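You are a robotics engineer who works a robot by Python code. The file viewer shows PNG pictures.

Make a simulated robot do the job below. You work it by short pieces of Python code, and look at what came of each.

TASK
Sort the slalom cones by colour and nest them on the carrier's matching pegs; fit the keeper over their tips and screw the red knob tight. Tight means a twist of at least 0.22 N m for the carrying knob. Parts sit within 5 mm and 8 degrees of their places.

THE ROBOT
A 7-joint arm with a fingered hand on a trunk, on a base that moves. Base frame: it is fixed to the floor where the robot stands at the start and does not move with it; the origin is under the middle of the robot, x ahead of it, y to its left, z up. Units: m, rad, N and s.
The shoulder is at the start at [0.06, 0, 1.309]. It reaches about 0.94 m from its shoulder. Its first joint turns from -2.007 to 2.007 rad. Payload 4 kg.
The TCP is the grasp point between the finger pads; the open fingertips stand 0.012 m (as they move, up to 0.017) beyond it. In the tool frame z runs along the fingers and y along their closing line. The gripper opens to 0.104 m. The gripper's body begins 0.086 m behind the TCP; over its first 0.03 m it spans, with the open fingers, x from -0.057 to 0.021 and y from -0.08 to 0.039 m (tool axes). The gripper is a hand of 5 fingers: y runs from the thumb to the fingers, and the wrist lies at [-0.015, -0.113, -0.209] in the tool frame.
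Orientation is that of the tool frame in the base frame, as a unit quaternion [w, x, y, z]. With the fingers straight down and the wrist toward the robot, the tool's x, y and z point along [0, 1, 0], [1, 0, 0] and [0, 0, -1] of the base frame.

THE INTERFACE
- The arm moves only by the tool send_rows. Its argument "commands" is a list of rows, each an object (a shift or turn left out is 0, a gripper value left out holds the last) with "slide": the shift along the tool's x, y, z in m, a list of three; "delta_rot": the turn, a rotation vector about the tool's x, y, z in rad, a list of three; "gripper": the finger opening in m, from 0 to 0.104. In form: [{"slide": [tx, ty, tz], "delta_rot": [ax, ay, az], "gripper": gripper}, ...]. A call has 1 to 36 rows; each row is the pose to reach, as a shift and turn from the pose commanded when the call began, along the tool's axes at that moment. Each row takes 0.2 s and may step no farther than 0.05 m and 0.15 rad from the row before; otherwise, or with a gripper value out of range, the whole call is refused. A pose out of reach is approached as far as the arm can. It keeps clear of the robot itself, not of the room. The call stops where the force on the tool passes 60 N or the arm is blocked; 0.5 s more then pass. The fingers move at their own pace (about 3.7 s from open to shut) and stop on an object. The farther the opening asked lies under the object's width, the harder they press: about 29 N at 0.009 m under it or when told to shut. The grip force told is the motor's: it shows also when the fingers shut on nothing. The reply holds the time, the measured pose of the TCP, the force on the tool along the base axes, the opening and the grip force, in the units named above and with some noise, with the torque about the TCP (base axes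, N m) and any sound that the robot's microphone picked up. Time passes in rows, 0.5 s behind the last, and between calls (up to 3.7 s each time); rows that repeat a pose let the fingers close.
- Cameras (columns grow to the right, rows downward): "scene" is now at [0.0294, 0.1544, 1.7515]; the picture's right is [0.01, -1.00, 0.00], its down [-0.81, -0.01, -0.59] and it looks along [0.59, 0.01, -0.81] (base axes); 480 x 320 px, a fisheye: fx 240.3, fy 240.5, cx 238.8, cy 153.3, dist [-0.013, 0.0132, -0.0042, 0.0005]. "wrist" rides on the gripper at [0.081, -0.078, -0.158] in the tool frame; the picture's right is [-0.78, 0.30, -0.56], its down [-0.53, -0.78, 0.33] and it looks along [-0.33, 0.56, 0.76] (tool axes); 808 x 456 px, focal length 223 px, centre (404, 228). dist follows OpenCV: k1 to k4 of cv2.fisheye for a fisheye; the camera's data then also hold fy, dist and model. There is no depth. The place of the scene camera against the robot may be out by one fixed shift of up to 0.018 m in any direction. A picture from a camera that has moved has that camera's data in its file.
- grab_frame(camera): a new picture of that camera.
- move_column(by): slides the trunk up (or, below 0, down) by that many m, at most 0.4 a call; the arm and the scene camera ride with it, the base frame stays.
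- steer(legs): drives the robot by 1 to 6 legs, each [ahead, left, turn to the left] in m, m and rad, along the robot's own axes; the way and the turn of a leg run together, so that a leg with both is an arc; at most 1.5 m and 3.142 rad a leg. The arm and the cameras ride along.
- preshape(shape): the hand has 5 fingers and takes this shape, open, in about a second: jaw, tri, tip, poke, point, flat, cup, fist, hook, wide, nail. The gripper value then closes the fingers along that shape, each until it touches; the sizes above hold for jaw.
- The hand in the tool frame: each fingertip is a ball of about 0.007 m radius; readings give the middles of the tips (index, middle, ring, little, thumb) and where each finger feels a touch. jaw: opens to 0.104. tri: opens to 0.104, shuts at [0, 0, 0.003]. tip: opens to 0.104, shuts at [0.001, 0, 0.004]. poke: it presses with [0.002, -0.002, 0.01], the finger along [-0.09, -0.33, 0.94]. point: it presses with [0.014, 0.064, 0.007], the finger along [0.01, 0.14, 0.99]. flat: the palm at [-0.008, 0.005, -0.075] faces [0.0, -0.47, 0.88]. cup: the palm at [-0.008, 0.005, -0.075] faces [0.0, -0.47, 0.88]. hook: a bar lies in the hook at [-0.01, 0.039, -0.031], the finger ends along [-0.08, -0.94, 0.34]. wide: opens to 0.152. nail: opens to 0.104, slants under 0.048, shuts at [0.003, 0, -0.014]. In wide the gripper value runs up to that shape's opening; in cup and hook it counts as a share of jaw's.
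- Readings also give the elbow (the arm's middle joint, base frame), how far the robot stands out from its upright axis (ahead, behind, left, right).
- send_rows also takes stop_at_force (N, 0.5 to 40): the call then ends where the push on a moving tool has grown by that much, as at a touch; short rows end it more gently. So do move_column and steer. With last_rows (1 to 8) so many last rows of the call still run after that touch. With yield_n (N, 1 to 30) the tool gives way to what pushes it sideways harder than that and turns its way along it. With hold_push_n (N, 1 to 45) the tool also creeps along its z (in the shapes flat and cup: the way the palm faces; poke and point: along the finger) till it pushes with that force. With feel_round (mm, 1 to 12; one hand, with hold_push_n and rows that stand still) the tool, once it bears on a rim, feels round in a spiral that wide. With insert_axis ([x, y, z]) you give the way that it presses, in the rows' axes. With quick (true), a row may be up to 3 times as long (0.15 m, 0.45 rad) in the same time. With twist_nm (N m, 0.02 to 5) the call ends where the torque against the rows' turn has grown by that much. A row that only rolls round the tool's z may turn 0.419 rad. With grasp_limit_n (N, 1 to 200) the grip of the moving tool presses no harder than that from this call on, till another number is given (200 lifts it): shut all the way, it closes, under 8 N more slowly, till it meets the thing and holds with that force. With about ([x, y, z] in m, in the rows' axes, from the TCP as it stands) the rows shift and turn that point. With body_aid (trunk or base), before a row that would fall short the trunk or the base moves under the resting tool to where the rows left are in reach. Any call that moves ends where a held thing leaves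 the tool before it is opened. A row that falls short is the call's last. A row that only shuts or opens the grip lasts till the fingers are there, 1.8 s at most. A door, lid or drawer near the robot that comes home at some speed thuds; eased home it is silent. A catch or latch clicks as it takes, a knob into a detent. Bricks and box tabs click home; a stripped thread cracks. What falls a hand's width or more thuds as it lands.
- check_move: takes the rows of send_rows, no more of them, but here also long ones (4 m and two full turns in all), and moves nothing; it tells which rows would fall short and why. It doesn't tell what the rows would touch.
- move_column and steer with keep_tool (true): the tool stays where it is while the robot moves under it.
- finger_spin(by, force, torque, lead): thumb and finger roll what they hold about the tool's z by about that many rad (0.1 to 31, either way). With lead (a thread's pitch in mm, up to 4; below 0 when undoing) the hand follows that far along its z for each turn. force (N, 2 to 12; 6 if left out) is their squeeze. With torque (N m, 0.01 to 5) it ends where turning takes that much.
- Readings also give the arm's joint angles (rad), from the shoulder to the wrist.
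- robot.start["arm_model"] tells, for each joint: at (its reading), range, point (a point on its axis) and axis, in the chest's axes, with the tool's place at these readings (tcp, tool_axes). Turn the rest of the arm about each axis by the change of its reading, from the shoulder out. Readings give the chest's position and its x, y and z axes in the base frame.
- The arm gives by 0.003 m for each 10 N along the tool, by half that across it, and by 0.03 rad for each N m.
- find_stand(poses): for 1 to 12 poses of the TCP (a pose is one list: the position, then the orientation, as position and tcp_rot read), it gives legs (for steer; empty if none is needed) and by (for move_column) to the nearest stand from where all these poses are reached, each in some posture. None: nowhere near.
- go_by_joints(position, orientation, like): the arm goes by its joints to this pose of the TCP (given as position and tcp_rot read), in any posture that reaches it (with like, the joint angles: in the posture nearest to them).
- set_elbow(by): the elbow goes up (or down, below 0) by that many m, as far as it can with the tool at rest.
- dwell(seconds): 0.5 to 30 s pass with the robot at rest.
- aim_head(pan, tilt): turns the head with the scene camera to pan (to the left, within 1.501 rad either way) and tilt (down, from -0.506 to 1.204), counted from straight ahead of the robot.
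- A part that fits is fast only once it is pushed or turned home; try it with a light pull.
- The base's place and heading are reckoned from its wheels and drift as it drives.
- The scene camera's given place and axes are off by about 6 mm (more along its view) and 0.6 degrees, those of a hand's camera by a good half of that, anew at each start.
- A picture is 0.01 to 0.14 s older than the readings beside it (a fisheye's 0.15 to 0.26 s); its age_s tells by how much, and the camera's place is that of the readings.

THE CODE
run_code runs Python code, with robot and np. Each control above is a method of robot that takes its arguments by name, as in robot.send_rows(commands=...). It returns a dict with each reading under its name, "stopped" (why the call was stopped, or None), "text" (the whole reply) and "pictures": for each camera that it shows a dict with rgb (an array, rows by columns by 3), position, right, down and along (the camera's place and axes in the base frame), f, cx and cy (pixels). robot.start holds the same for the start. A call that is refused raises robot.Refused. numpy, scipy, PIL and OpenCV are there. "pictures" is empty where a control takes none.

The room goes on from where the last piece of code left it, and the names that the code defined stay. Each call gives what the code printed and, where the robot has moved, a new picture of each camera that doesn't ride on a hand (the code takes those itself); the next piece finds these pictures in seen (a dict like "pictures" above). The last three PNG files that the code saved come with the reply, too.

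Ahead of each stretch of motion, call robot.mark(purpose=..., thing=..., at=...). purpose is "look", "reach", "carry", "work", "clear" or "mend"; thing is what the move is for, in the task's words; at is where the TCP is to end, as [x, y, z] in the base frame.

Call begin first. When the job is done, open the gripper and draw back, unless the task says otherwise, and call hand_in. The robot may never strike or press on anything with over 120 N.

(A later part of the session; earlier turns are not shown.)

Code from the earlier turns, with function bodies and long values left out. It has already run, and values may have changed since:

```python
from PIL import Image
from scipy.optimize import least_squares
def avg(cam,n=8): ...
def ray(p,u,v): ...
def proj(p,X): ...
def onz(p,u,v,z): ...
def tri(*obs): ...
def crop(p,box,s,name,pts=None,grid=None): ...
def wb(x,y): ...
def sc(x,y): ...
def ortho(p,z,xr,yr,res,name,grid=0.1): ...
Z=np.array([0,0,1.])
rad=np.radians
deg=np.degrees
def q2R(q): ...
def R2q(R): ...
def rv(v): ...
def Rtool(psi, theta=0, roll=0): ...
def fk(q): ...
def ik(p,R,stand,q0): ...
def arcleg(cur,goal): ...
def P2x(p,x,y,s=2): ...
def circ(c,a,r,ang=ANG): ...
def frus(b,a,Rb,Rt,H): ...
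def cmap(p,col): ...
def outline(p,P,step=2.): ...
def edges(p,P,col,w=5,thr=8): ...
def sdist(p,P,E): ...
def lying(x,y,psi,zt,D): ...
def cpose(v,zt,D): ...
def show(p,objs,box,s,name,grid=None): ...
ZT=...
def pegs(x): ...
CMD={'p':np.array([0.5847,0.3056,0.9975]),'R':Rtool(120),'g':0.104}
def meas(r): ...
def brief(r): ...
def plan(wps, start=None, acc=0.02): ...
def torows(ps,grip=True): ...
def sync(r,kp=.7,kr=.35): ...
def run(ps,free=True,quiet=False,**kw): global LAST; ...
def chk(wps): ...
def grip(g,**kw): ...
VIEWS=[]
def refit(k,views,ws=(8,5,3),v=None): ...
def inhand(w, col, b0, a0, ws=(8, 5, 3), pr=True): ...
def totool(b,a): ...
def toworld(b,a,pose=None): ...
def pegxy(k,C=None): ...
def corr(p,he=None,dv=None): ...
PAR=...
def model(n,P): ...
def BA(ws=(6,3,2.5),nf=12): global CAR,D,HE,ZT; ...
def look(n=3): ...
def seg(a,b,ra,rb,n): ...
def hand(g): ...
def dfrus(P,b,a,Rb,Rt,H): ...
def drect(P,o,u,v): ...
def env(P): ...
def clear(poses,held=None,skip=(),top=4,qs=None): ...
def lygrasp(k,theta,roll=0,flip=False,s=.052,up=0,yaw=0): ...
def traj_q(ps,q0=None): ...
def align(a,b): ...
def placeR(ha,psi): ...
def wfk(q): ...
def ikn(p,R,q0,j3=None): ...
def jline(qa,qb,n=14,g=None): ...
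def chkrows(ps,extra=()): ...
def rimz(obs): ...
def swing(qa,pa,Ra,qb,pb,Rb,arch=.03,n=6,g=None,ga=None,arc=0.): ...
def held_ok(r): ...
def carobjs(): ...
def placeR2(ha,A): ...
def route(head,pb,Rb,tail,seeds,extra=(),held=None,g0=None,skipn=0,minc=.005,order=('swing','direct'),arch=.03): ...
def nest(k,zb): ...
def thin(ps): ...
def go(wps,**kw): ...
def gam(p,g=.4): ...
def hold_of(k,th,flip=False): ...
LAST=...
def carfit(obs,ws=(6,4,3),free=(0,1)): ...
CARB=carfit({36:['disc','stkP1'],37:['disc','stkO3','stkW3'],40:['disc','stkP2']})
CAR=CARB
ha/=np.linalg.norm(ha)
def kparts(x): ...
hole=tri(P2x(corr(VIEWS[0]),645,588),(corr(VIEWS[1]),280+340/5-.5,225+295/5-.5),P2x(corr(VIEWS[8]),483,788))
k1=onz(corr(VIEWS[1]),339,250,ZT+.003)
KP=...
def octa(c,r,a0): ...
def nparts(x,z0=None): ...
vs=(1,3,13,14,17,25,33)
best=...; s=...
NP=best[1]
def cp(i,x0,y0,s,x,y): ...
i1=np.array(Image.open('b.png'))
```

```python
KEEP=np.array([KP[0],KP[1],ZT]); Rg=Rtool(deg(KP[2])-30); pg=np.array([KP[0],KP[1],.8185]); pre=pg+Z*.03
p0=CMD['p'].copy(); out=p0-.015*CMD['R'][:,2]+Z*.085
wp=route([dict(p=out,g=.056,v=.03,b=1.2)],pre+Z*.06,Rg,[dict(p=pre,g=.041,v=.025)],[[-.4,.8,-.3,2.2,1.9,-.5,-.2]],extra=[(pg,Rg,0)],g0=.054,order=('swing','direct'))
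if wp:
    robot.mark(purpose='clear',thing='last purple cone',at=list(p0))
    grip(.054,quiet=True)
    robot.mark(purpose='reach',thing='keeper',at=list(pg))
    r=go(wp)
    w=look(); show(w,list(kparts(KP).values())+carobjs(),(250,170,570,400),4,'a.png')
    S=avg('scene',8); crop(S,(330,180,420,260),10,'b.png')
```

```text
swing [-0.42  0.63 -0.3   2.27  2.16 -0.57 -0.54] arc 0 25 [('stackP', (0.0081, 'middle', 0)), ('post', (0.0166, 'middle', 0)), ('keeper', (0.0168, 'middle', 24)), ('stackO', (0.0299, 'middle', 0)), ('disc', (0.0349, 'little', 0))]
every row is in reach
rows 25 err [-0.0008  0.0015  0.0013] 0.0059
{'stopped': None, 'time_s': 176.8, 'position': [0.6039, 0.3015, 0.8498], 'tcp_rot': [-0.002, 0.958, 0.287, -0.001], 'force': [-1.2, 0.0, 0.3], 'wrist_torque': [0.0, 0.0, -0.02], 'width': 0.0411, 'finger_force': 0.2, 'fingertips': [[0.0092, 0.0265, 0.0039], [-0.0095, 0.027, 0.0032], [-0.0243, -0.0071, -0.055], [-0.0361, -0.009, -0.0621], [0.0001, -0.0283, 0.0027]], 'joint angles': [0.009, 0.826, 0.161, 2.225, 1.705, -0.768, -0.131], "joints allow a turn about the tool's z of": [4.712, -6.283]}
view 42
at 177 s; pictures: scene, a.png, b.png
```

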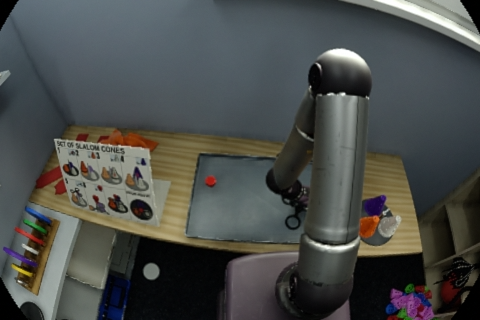

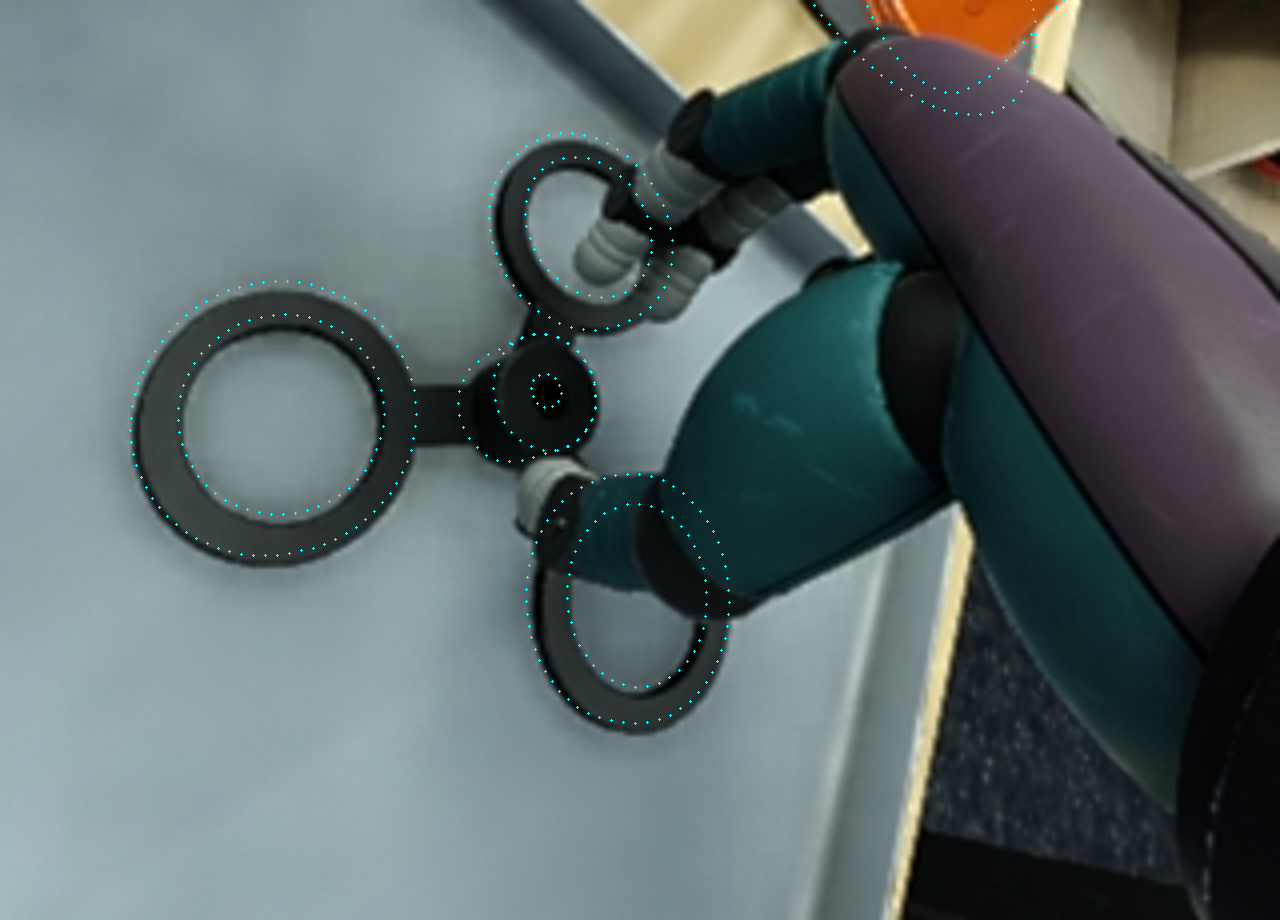

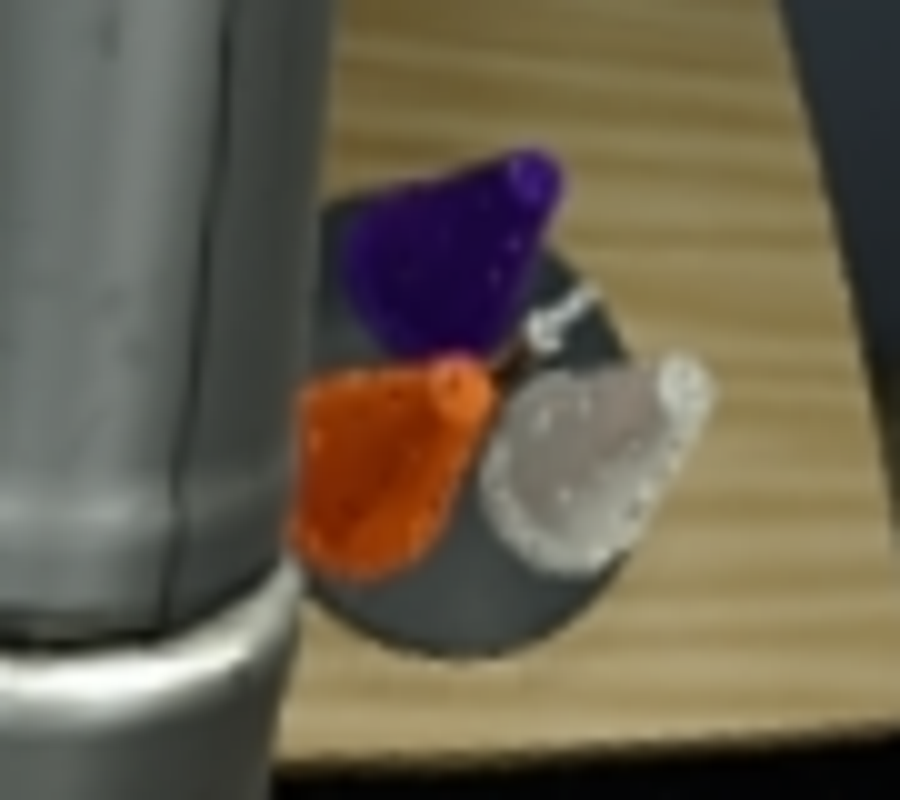

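```python
for w_ in (5,3):
    ns=['ring0','ring1','ring2','hub']; Es={n:edges(w,kparts(KP)[n],'K',w_) for n in ns}; fr=[0,1,2]
    def mk(x): K=KP.copy(); K[fr]=x; return K
    s=least_squares(lambda x:np.concatenate([sdist(w,kparts(mk(x))[n],E) for n,E in Es.items()]),KP[fr],loss='cauchy',f_scale=.8,x_scale='jac'); KP=mk(s.x)
print(KP.round(4),deg(KP[2]))
Rg=Rtool(deg(KP[2])-30); pg=np.array([KP[0],KP[1],.819])+Rg[:,1]*.0005
r=go([dict(p=pg+Z*.015,R=Rg,g=.038,v=.012),dict(p=pg,v=.008)])
assert np.linalg.norm(r['force'])<6
r=grip(.016,grasp_limit_n=14)
w=look(); show(w,list(kparts(KP).values()),(250,170,520,400),5,'a.png')
```

```text
[0.6027 0.3006 1.1108 0.0558 0.0285 0.021  0.0065 0.0138 0.0191 0.004 ] 63.64324661569999
rows 5 err [0.0003 0.0007 0.0015] 0.0072
{'stopped': None, 'time_s': 178.4, 'position': [0.6033, 0.3008, 0.8205], 'tcp_rot': [0.003, 0.957, 0.289, 0.002], 'force': [0.0, 0.7, 8.6], 'wrist_torque': [-0.16, -0.15, -0.02], 'width': 0.0384, 'finger_force': 0.0, 'fingertips': [[0.0076, 0.0245, 0.0036], [-0.0092, 0.0261, 0.0041], [-0.0243, -0.0071, -0.055], [-0.0361, -0.009, -0.0621], [-0.0002, -0.0272, 0.0033]], 'touch': [[0.0057, 0.026, 0.0109], [-0.0065, 0.0235, 0.0123], None, None, None], 'joint angles': [-0.017, 0.929, 0.134, 2.19, 1.63, -0.761, -0.03], "joints allow a turn about the tool's z of": [4.712, -6.283]}
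Traceback (most recent call last):
  File "code57", line 9, in <module>
    assert np.linalg.norm(r['force'])<6
           ^^^^^^^^^^^^^^^^^^^^^^^^^^^^
AssertionError
at 178 s; pictures: scene
```

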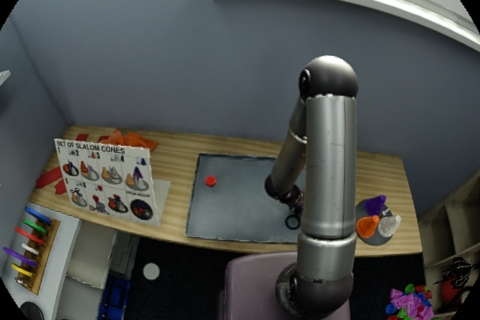

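```python
p_=CMD['p']+Z*.002
r=run([(p_,CMD['R'],.016)]*5,free=False,grasp_limit_n=14)
w=look(); show(w,list(kparts(KP).values()),(250,170,520,400),5,'a.png')
```

```text
rows 5 err [-0.0001  0.0004 -0.0014] 0.0032
{'stopped': None, 'time_s': 180.4, 'position': [0.6031, 0.301, 0.8206], 'tcp_rot': [0.001, 0.958, 0.288, 0.0], 'force': [-0.3, 0.6, 1.9], 'mean force': [0.2, 0.0, 0.96], 'wrist_torque': [-0.04, -0.08, 0.01], 'width': 0.0239, 'finger_force': 14.0, 'fingertips': [[0.0091, 0.0174, 0.0033], [-0.0089, 0.0184, 0.0026], [-0.0253, -0.0054, -0.0652], [-0.0369, -0.0056, -0.0705], [-0.0002, -0.0168, 0.002]], 'touch': [[0.0063, 0.0147, 0.0044], [-0.0071, 0.0137, 0.0026], None, None, [-0.0017, -0.0128, 0.0021]], 'joint angles': [-0.014, 0.925, 0.136, 2.192, 1.63, -0.757, -0.035], "joints allow a turn about the tool's z of": [4.712, -6.283]}
view 43
at 180 s; pictures: scene, a.png
```

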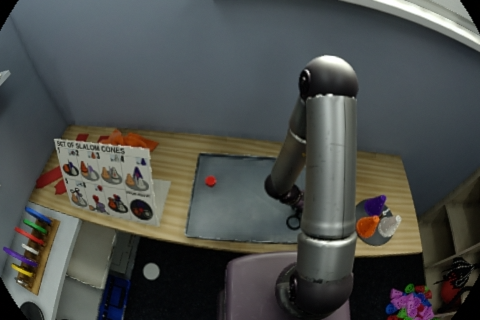

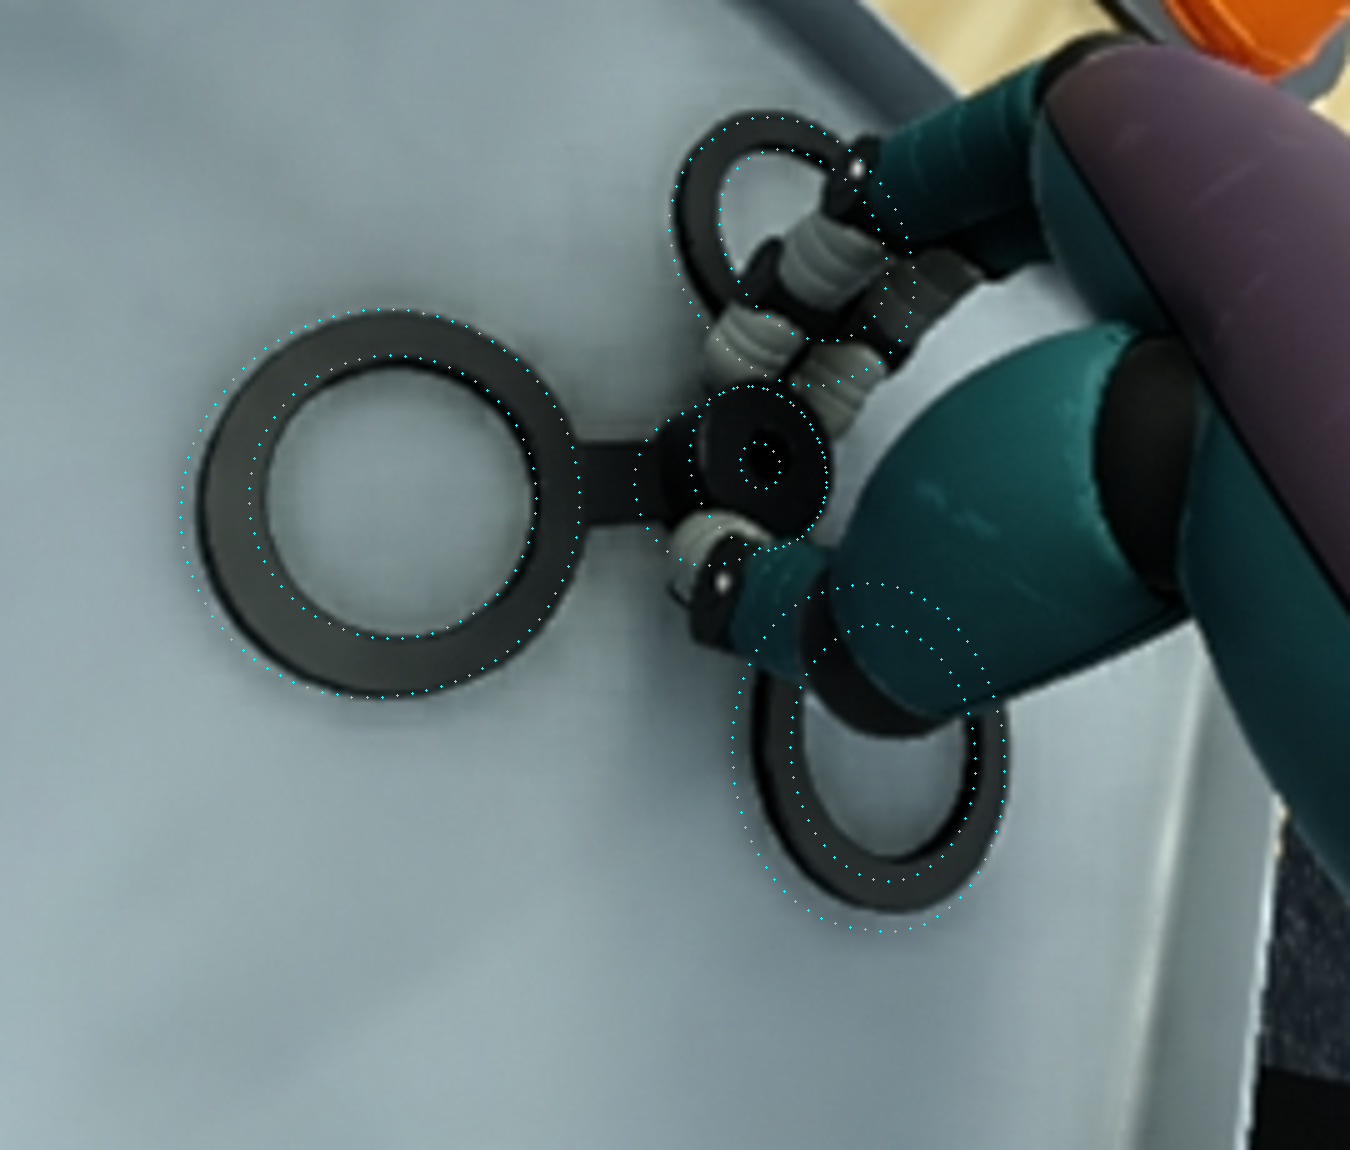

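```python
KL={n:P-np.array([KP[0],KP[1],ZT]) for n,P in kparts(np.r_[KP[:2],0,KP[3:]]).items()}   # keeper's own frame
def kworld(t,R,pose): p,Rt=pose; return {n:p+(t+P@R.T)@Rt.T for n,P in KL.items()}
def kfit(w,t,R,ws=(6,4,3),ns=('ring0','ring1','ring2','hub'),thr=6):
    for w_ in ws:
        K=kworld(t,R,w['tcp']); Es={n:edges(w,K[n],'K',w_,thr) for n in ns}
        def f(x): K=kworld(t+x[:3],rv(x[3:])@R,w['tcp']); return np.concatenate([sdist(w,K[n],E) for n,E in Es.items()]+[x[:3]*100,x[3:]*3])
        s=least_squares(f,np.zeros(6),loss='cauchy',f_scale=.7,x_scale=[.01]*3+[.2]*3); t=t+s.x[:3]; R=rv(s.x[3:])@R
    p,Rt=w['tcp']; print('keeper in hand',t.round(4),'axis',R[:,2].round(3),'world',(p+Rt@t).round(4),(Rt@R)[:,2].round(3),'az',deg(np.arctan2((Rt@R)[1,0],(Rt@R)[0,0])).round(1),'res',np.median(abs(s.fun)).round(2),len(s.fun)); return t,R
p,Rt=meas(LAST); kt,kR=kfit(w,Rt.T@(np.array([KP[0],KP[1],ZT])-p),Rt.T@rv(Z*KP[2]))
STUDP=np.array([.6997,-.0024,.9212]); ZSH=.8885
Rp=Rtool(deg(CAR[3])-120-30); hov=np.r_[STUDP[:2],.956]; p0=CMD['p'].copy(); KEEP=None
wp=[dict(p=p0+Z*.02,v=.01),dict(p=p0+[0,-.01,.12],v=.035,b=1.2),dict(p=hov+[-.012,.04,.02],R=Rp,v=.035,b=1.5),dict(p=hov,v=.02)]
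ps=plan(wp)
if chkrows(ps,[(hov-Z*.05,Rp,0)]):
    robot.mark(purpose='carry',thing='keeper over the cone tips',at=[*STUDP[:2],.907])
    r=run(ps); w=look(5); kt,kR=kfit(w,kt,kR)
    show(w,list(kworld(kt,kR,w['tcp']).values()),(250,170,520,400),5,'a.png'); show(gam(w,.7),carobjs(),(250,170,520,400),5,'b.png')
```

```text
keeper in hand [-0.0013  0.002   0.0182] axis [-0.013  0.013 -1.   ] world [0.6032 0.2986 0.8024] [-0.004 -0.016  1.   ] az 65.4 res 0.27 242
every row is in reach
rows 17 err [ 0.001  -0.001  -0.0025] 0.004
{'stopped': None, 'time_s': 184.7, 'position': [0.7007, -0.0034, 0.9535], 'tcp_rot': [0.002, 0.999, -0.048, 0.0], 'force': [-0.1, -0.5, -0.9], 'wrist_torque': [0.01, 0.02, 0.03], 'width': 0.0246, 'finger_force': 14.1, 'fingertips': [[0.008, 0.0181, 0.0026], [-0.0089, 0.0184, 0.0026], [-0.0253, -0.0054, -0.0652], [-0.0369, -0.0056, -0.0705], [0.001, -0.0175, 0.0027]], 'touch': [[0.0052, 0.0145, 0.0035], [-0.0074, 0.0148, 0.0033], None, None, [0.0003, -0.0118, 0.0009]], 'joint angles': [0.724, 0.632, -0.044, 1.904, 2.169, -0.775, -0.934], "joints allow a turn about the tool's z of": [3.665, -0.698]}
view 44
keeper in hand [-0.0005  0.0021  0.0188] axis [ 0.041  0.014 -0.999] world [ 0.7    -0.0055  0.9347] [ 0.039 -0.014  0.999] az 24.6 res 0.28 218
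at 185 s; pictures: scene, a.png, b.png
```

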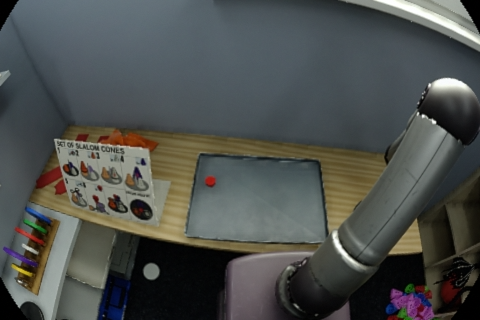

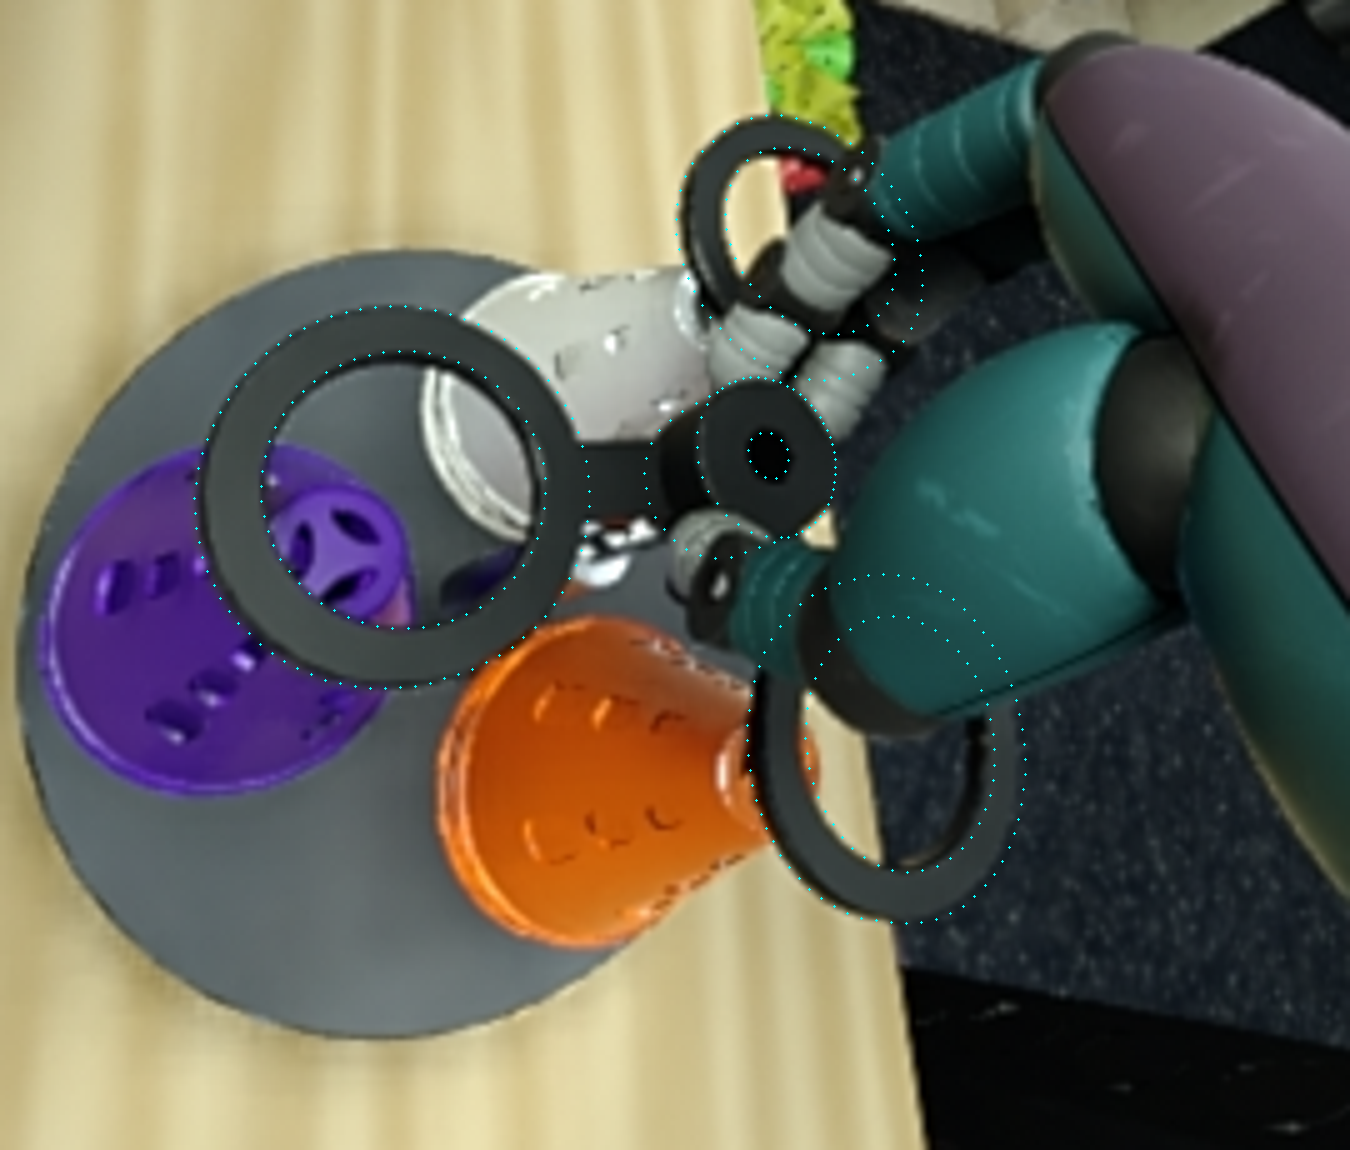

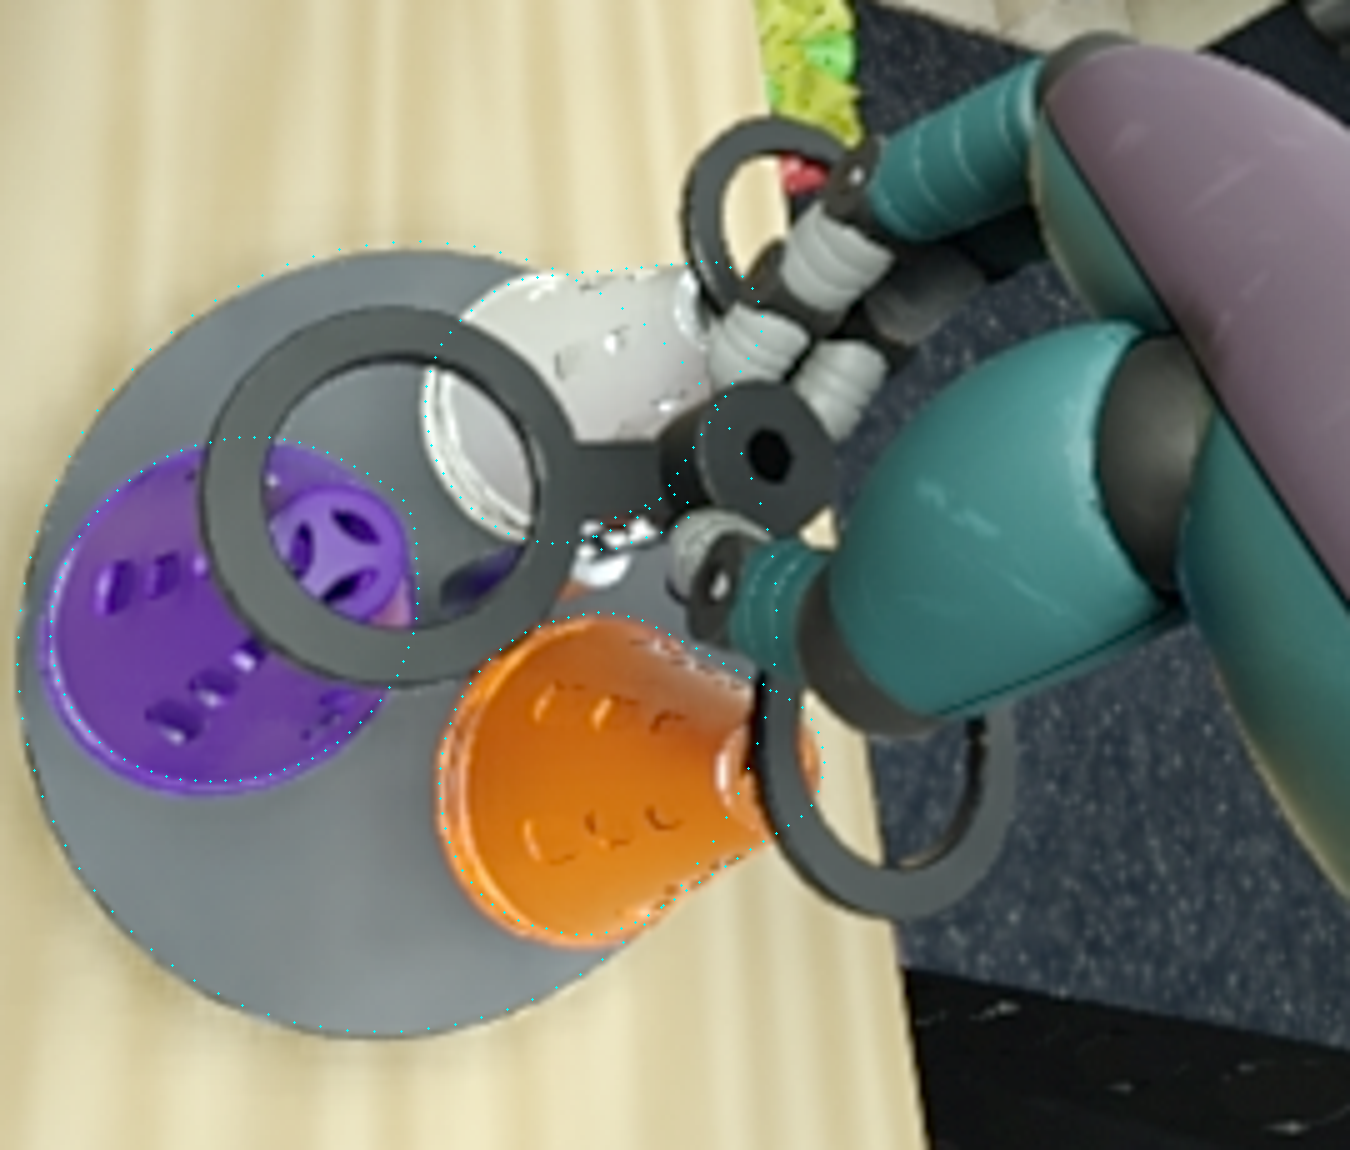

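```python
C1=carfit({44:['disc','stkO3','stkP3','stkW3']}); C2=carfit({44:['disc']}); C3=carfit({44:['disc','stkO3','stkP3','stkW3']},free=(0,1,2,3))
print(C1[:2],C2[:2],C3[:4])
print('post foot',onz(w,250+462/5-.5,170+594/5-.5,.808),'hole',onz(w,250+769/5-.5,170+456/5-.5,.9535))
post=[frus(np.r_[STUDP[:2],.808],Z,.0075,.0075,ZSH-.808),circ(np.r_[STUDP[:2],ZSH],Z,.0075),frus(np.r_[STUDP[:2],ZSH],Z,.0033,.0033,STUDP[2]-ZSH)]
crop(gam(w,.6),(325,235,425,305),14,'a.png',pts=np.vstack([outline(w,P,1)[0] for P in post]))
```

```text
[44] [-0.0001  0.0019] 0.55 294
[44] [-0.0004  0.0016] 0.25 71
[44] [-0.0001  0.0019 -0.0003  0.0034] 0.56 295
[ 0.69868679 -0.00162393] [ 0.69830812 -0.00188534] [ 6.98651486e-01 -1.60098178e-03  8.06660492e-01  2.52492301e+00]
post foot [ 0.70026201 -0.00138951  0.808     ] hole [ 0.70053    -0.00582886  0.9535    ]
at 185 s; pictures: a.png
```

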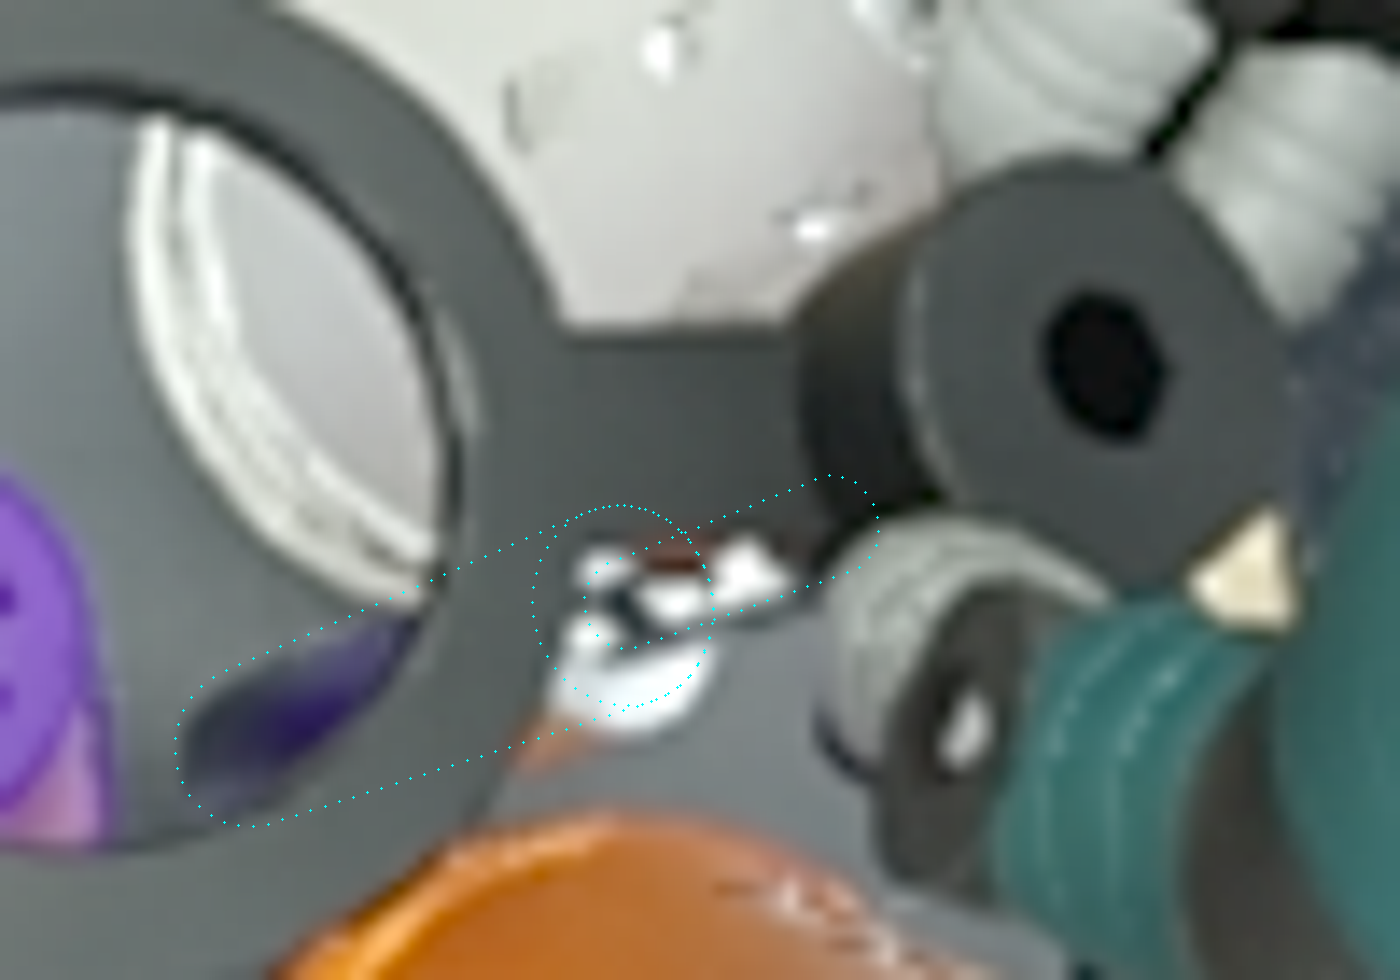

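```python
p1=CMD['p']+[-.0011,.0047,-.006]
ps=plan([dict(p=p1,v=.005,b=.5),dict(p=p1-Z*.043,v=.005)])
r=run(ps,stop_at_force=4); print(r['text'].split('\n')[-1])
w=look(5); kt2,kR2=kfit(w,kt,kR)
show(gam(w,.8),list(kworld(kt2,kR2,w['tcp']).values()),(250,170,520,400),5,'a.png')
```

```text
rows 12 err [ 0.0007 -0.001   0.001 ] 0.0025
{'stopped': None, 'time_s': 187.5, 'position': [0.7, 0.0006, 0.9063], 'tcp_rot': [0.0, 0.999, -0.048, 0.001], 'force': [-1.1, -3.2, -0.4], 'wrist_torque': [-0.03, 0.0, 0.01], 'width': 0.0246, 'finger_force': 13.8, 'fingertips': [[0.008, 0.0181, 0.0026], [-0.0089, 0.0184, 0.0026], [-0.0253, -0.0054, -0.0652], [-0.0369, -0.0056, -0.0705], [0.001, -0.0175, 0.0027]], 'touch': [[0.0057, 0.015, 0.003], [-0.0072, 0.014, 0.0028], None, None, [0.0001, -0.0123, 0.0019]], 'joint angles': [0.691, 0.75, -0.072, 1.902, 2.096, -0.698, -0.794], "joints allow a turn about the tool's z of": [4.712, -0.524]}
head pan, tilt: [0.014, 0.937]
view 45
keeper in hand [-0.0014  0.0005  0.0194] axis [ 0.017  0.02  -1.   ] world [6.986e-01 3.000e-04 8.869e-01] [ 0.013 -0.021  1.   ] az 25.1 res 0.27 230
at 188 s; pictures: scene, a.png
```

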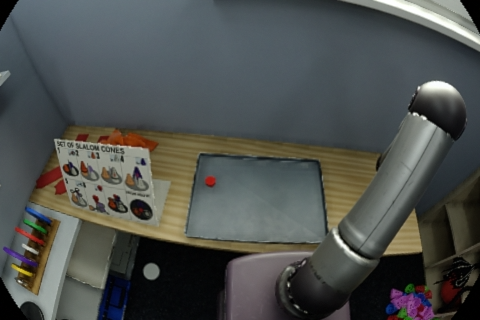

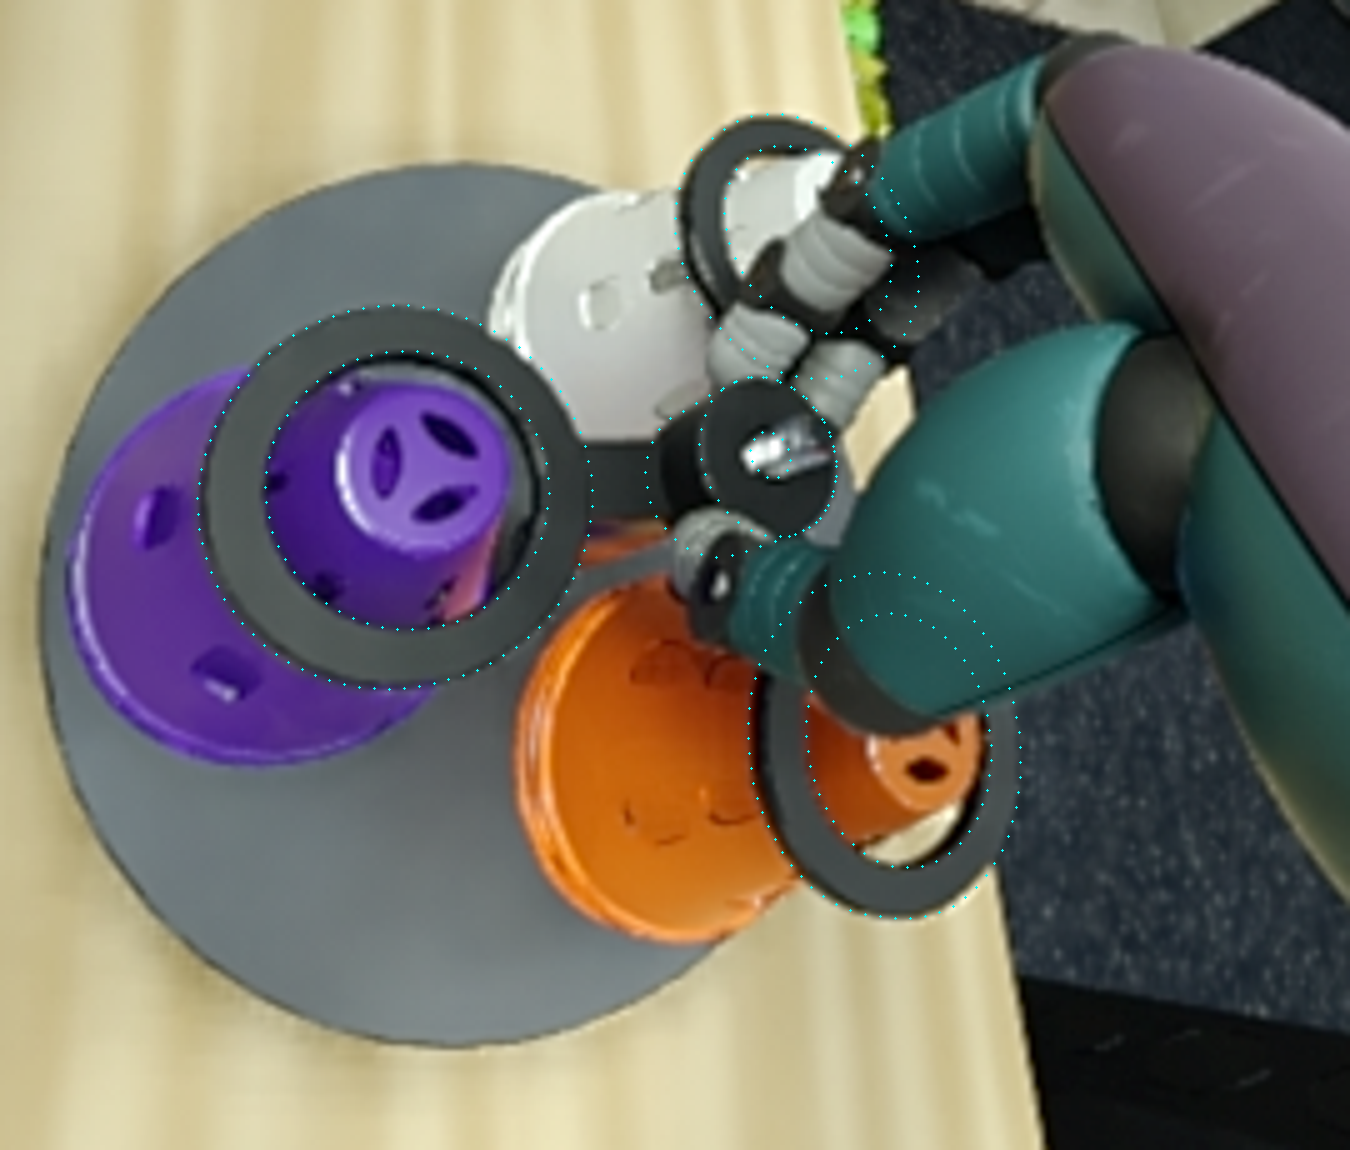

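```python
robot.mark(purpose='work',thing='keeper onto the post',at=[.6997,0,.904])
p1=CMD['p']+[-.0003,-.0008,0]
r=run([(p1-Z*.001*i,CMD['R'],CMD['g']) for i in range(1,7)],free=False,stop_at_force=4)
w=look(5); kt2,kR2=kfit(w,kt,kR)
crop(gam(w,.8),(250,170,520,400),5,'a.png')
```

```text
ended off plan: stopped in row 4: the force on the tool changed by as much as was asked; the commanded pose now lies on the row's line, as far along as the tool got [ 0.0009 -0.      0.0059] 0.003
{'stopped': "stopped in row 4: the force on the tool changed by as much as was asked; the commanded pose now lies on the row's line, as far along as the tool got", 'time_s': 188.9, 'position': [0.7004, 0.0001, 0.9059], 'tcp_rot': [-0.001, 0.999, -0.048, 0.001], 'force': [-1.2, 1.7, -0.4], 'wrist_torque': [-0.02, -0.01, 0.03], 'width': 0.0246, 'finger_force': 14.2, 'fingertips': [[0.008, 0.0181, 0.0026], [-0.0089, 0.0184, 0.0026], [-0.0253, -0.0054, -0.0652], [-0.0369, -0.0056, -0.0705], [-0.0002, -0.0174, 0.0019]], 'touch': [[0.0053, 0.0141, 0.0023], [-0.0067, 0.0139, 0.0034], None, None, [-0.0002, -0.0122, 0.0016]], 'joint angles': [0.693, 0.75, -0.072, 1.902, 2.094, -0.696, -0.796], "joints allow a turn about the tool's z of": [4.712, -0.524], 'stopped in row 4': "the force on the tool changed by as much as was asked; the commanded pose now lies on the row's line, as far along as the tool got"}
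view 46
keeper in hand [-0.0016  0.0003  0.0193] axis [ 0.018  0.011 -1.   ] world [ 0.6988 -0.      0.8866] [ 0.015 -0.014  1.   ] az 26.0 res 0.26 225
at 189 s; pictures: scene, a.png
```

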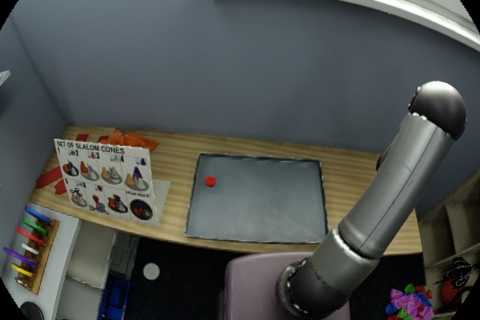

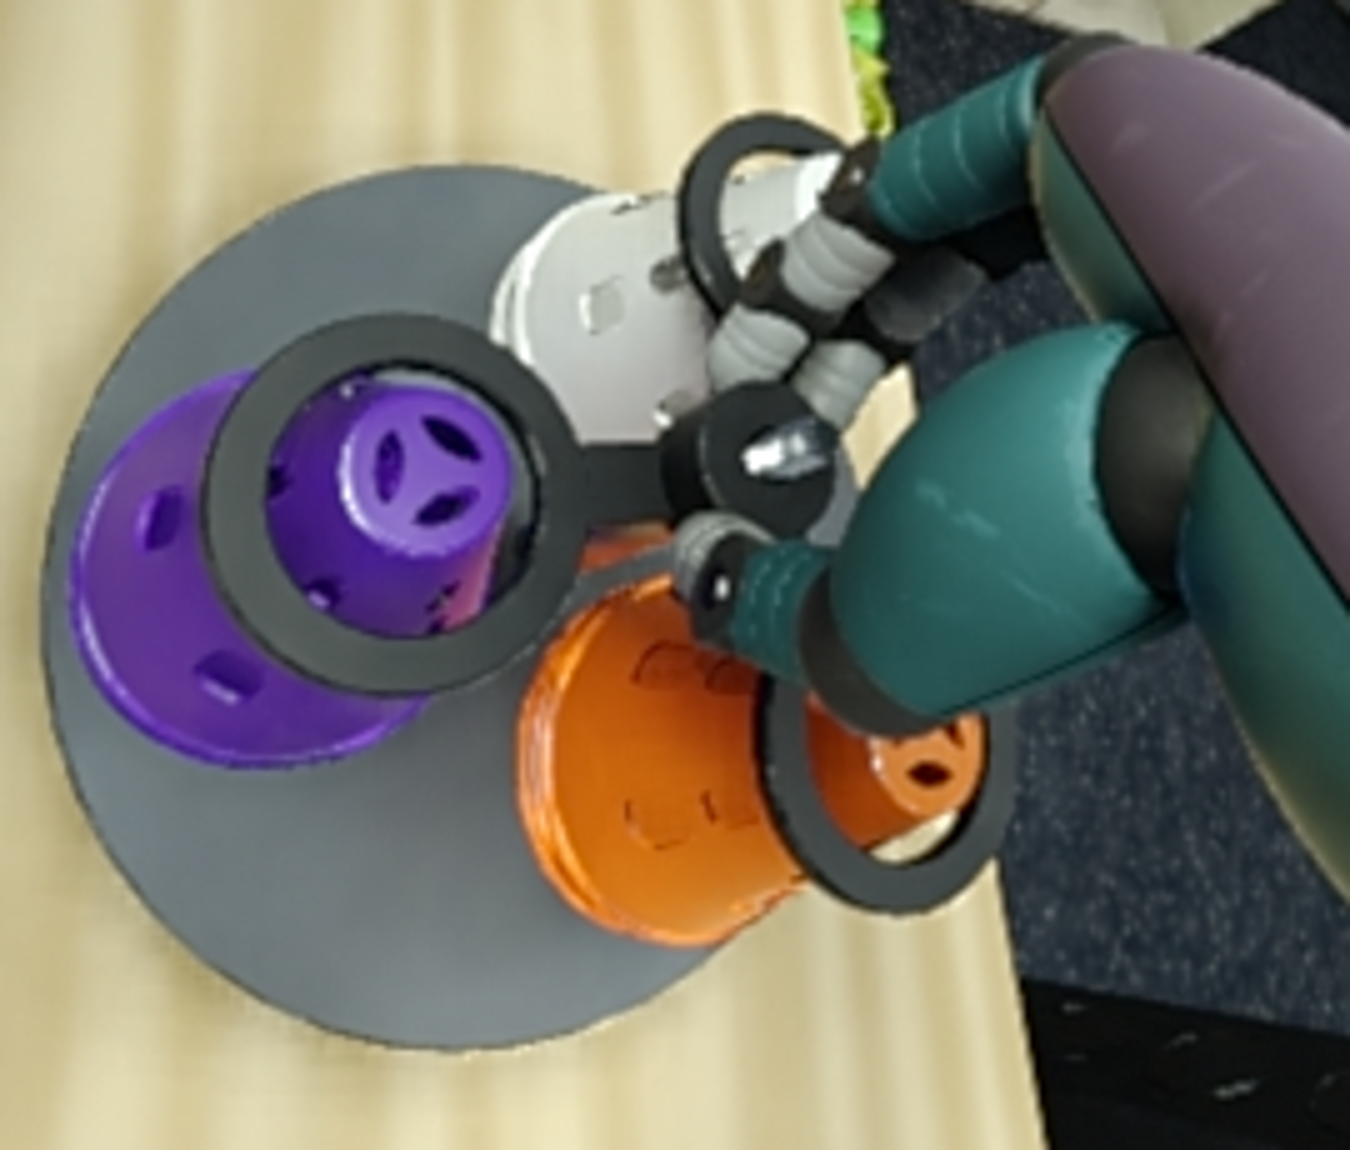

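```python
REF=dict(w=w,tcp=meas(LAST),q=LAST['joint angles']); print('stud top seen at',onz(w,250+812/5-.5,170+441/5-.5,.9212))
Rg=Rtool(deg(NP[2])-45); pg=np.array([NP[0]-.002,NP[1],.833]); pre=pg+Z*.035
p0=CMD['p'].copy(); KN=np.array([NP[0],NP[1],.836])
wp=route([dict(p=p0+Z*.02,g=.036,v=.015),dict(p=p0+Z*.06,g=.044,v=.03,b=1.2)],pre+Z*.05,Rg,[dict(p=pre,g=.052,v=.025)],[[-.4,1.1,.4,1.1,2.6,-1.5,-.1]],extra=[(pg,Rg,0)],g0=.036,order=('direct','swing'),minc=.002,arch=.02)
if wp:
    robot.mark(purpose='clear',thing='keeper',at=list(p0))
    grip(.036,quiet=True)
    robot.mark(purpose='reach',thing='red knob',at=list(pg))
    r=go(wp)
    w=look(); show(w,list(nparts(NP).values()),(300,190,480,340),6,'a.png')
    S=avg('scene',8); crop(S,(330,180,420,260),10,'b.png')
```

```text
stud top seen at [0.70115434 0.00165507 0.9212    ]
direct 22 [('post', (0.0116, 'middle', 0)), ('stackW', (0.0177, 'middle', 0)), ('knob', (0.0235, 'index', 21)), ('stackP', (0.0294, 'thumb', 0)), ('stackO', (0.0319, 'thumb', 0))]
every row is in reach
rows 22 err [-0.0025  0.0002  0.    ] 0.0036
{'stopped': None, 'time_s': 195.5, 'position': [0.5259, 0.6325, 0.868], 'tcp_rot': [0.0, 0.997, -0.077, -0.001], 'force': [0.4, 0.8, 0.4], 'wrist_torque': [0.02, -0.04, -0.01], 'width': 0.0508, 'finger_force': 0.0, 'fingertips': [[0.0078, 0.0334, 0.0038], [-0.0091, 0.0333, 0.0042], [-0.025, -0.0066, -0.0542], [-0.0363, -0.0084, -0.0619], [0.0006, -0.034, 0.003]], 'joint angles': [-0.365, 1.236, 0.543, 1.122, 2.548, -1.587, 0.066], "joints allow a turn about the tool's z of": [3.142, -6.283]}
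view 47
at 196 s; pictures: scene, a.png, b.png
```

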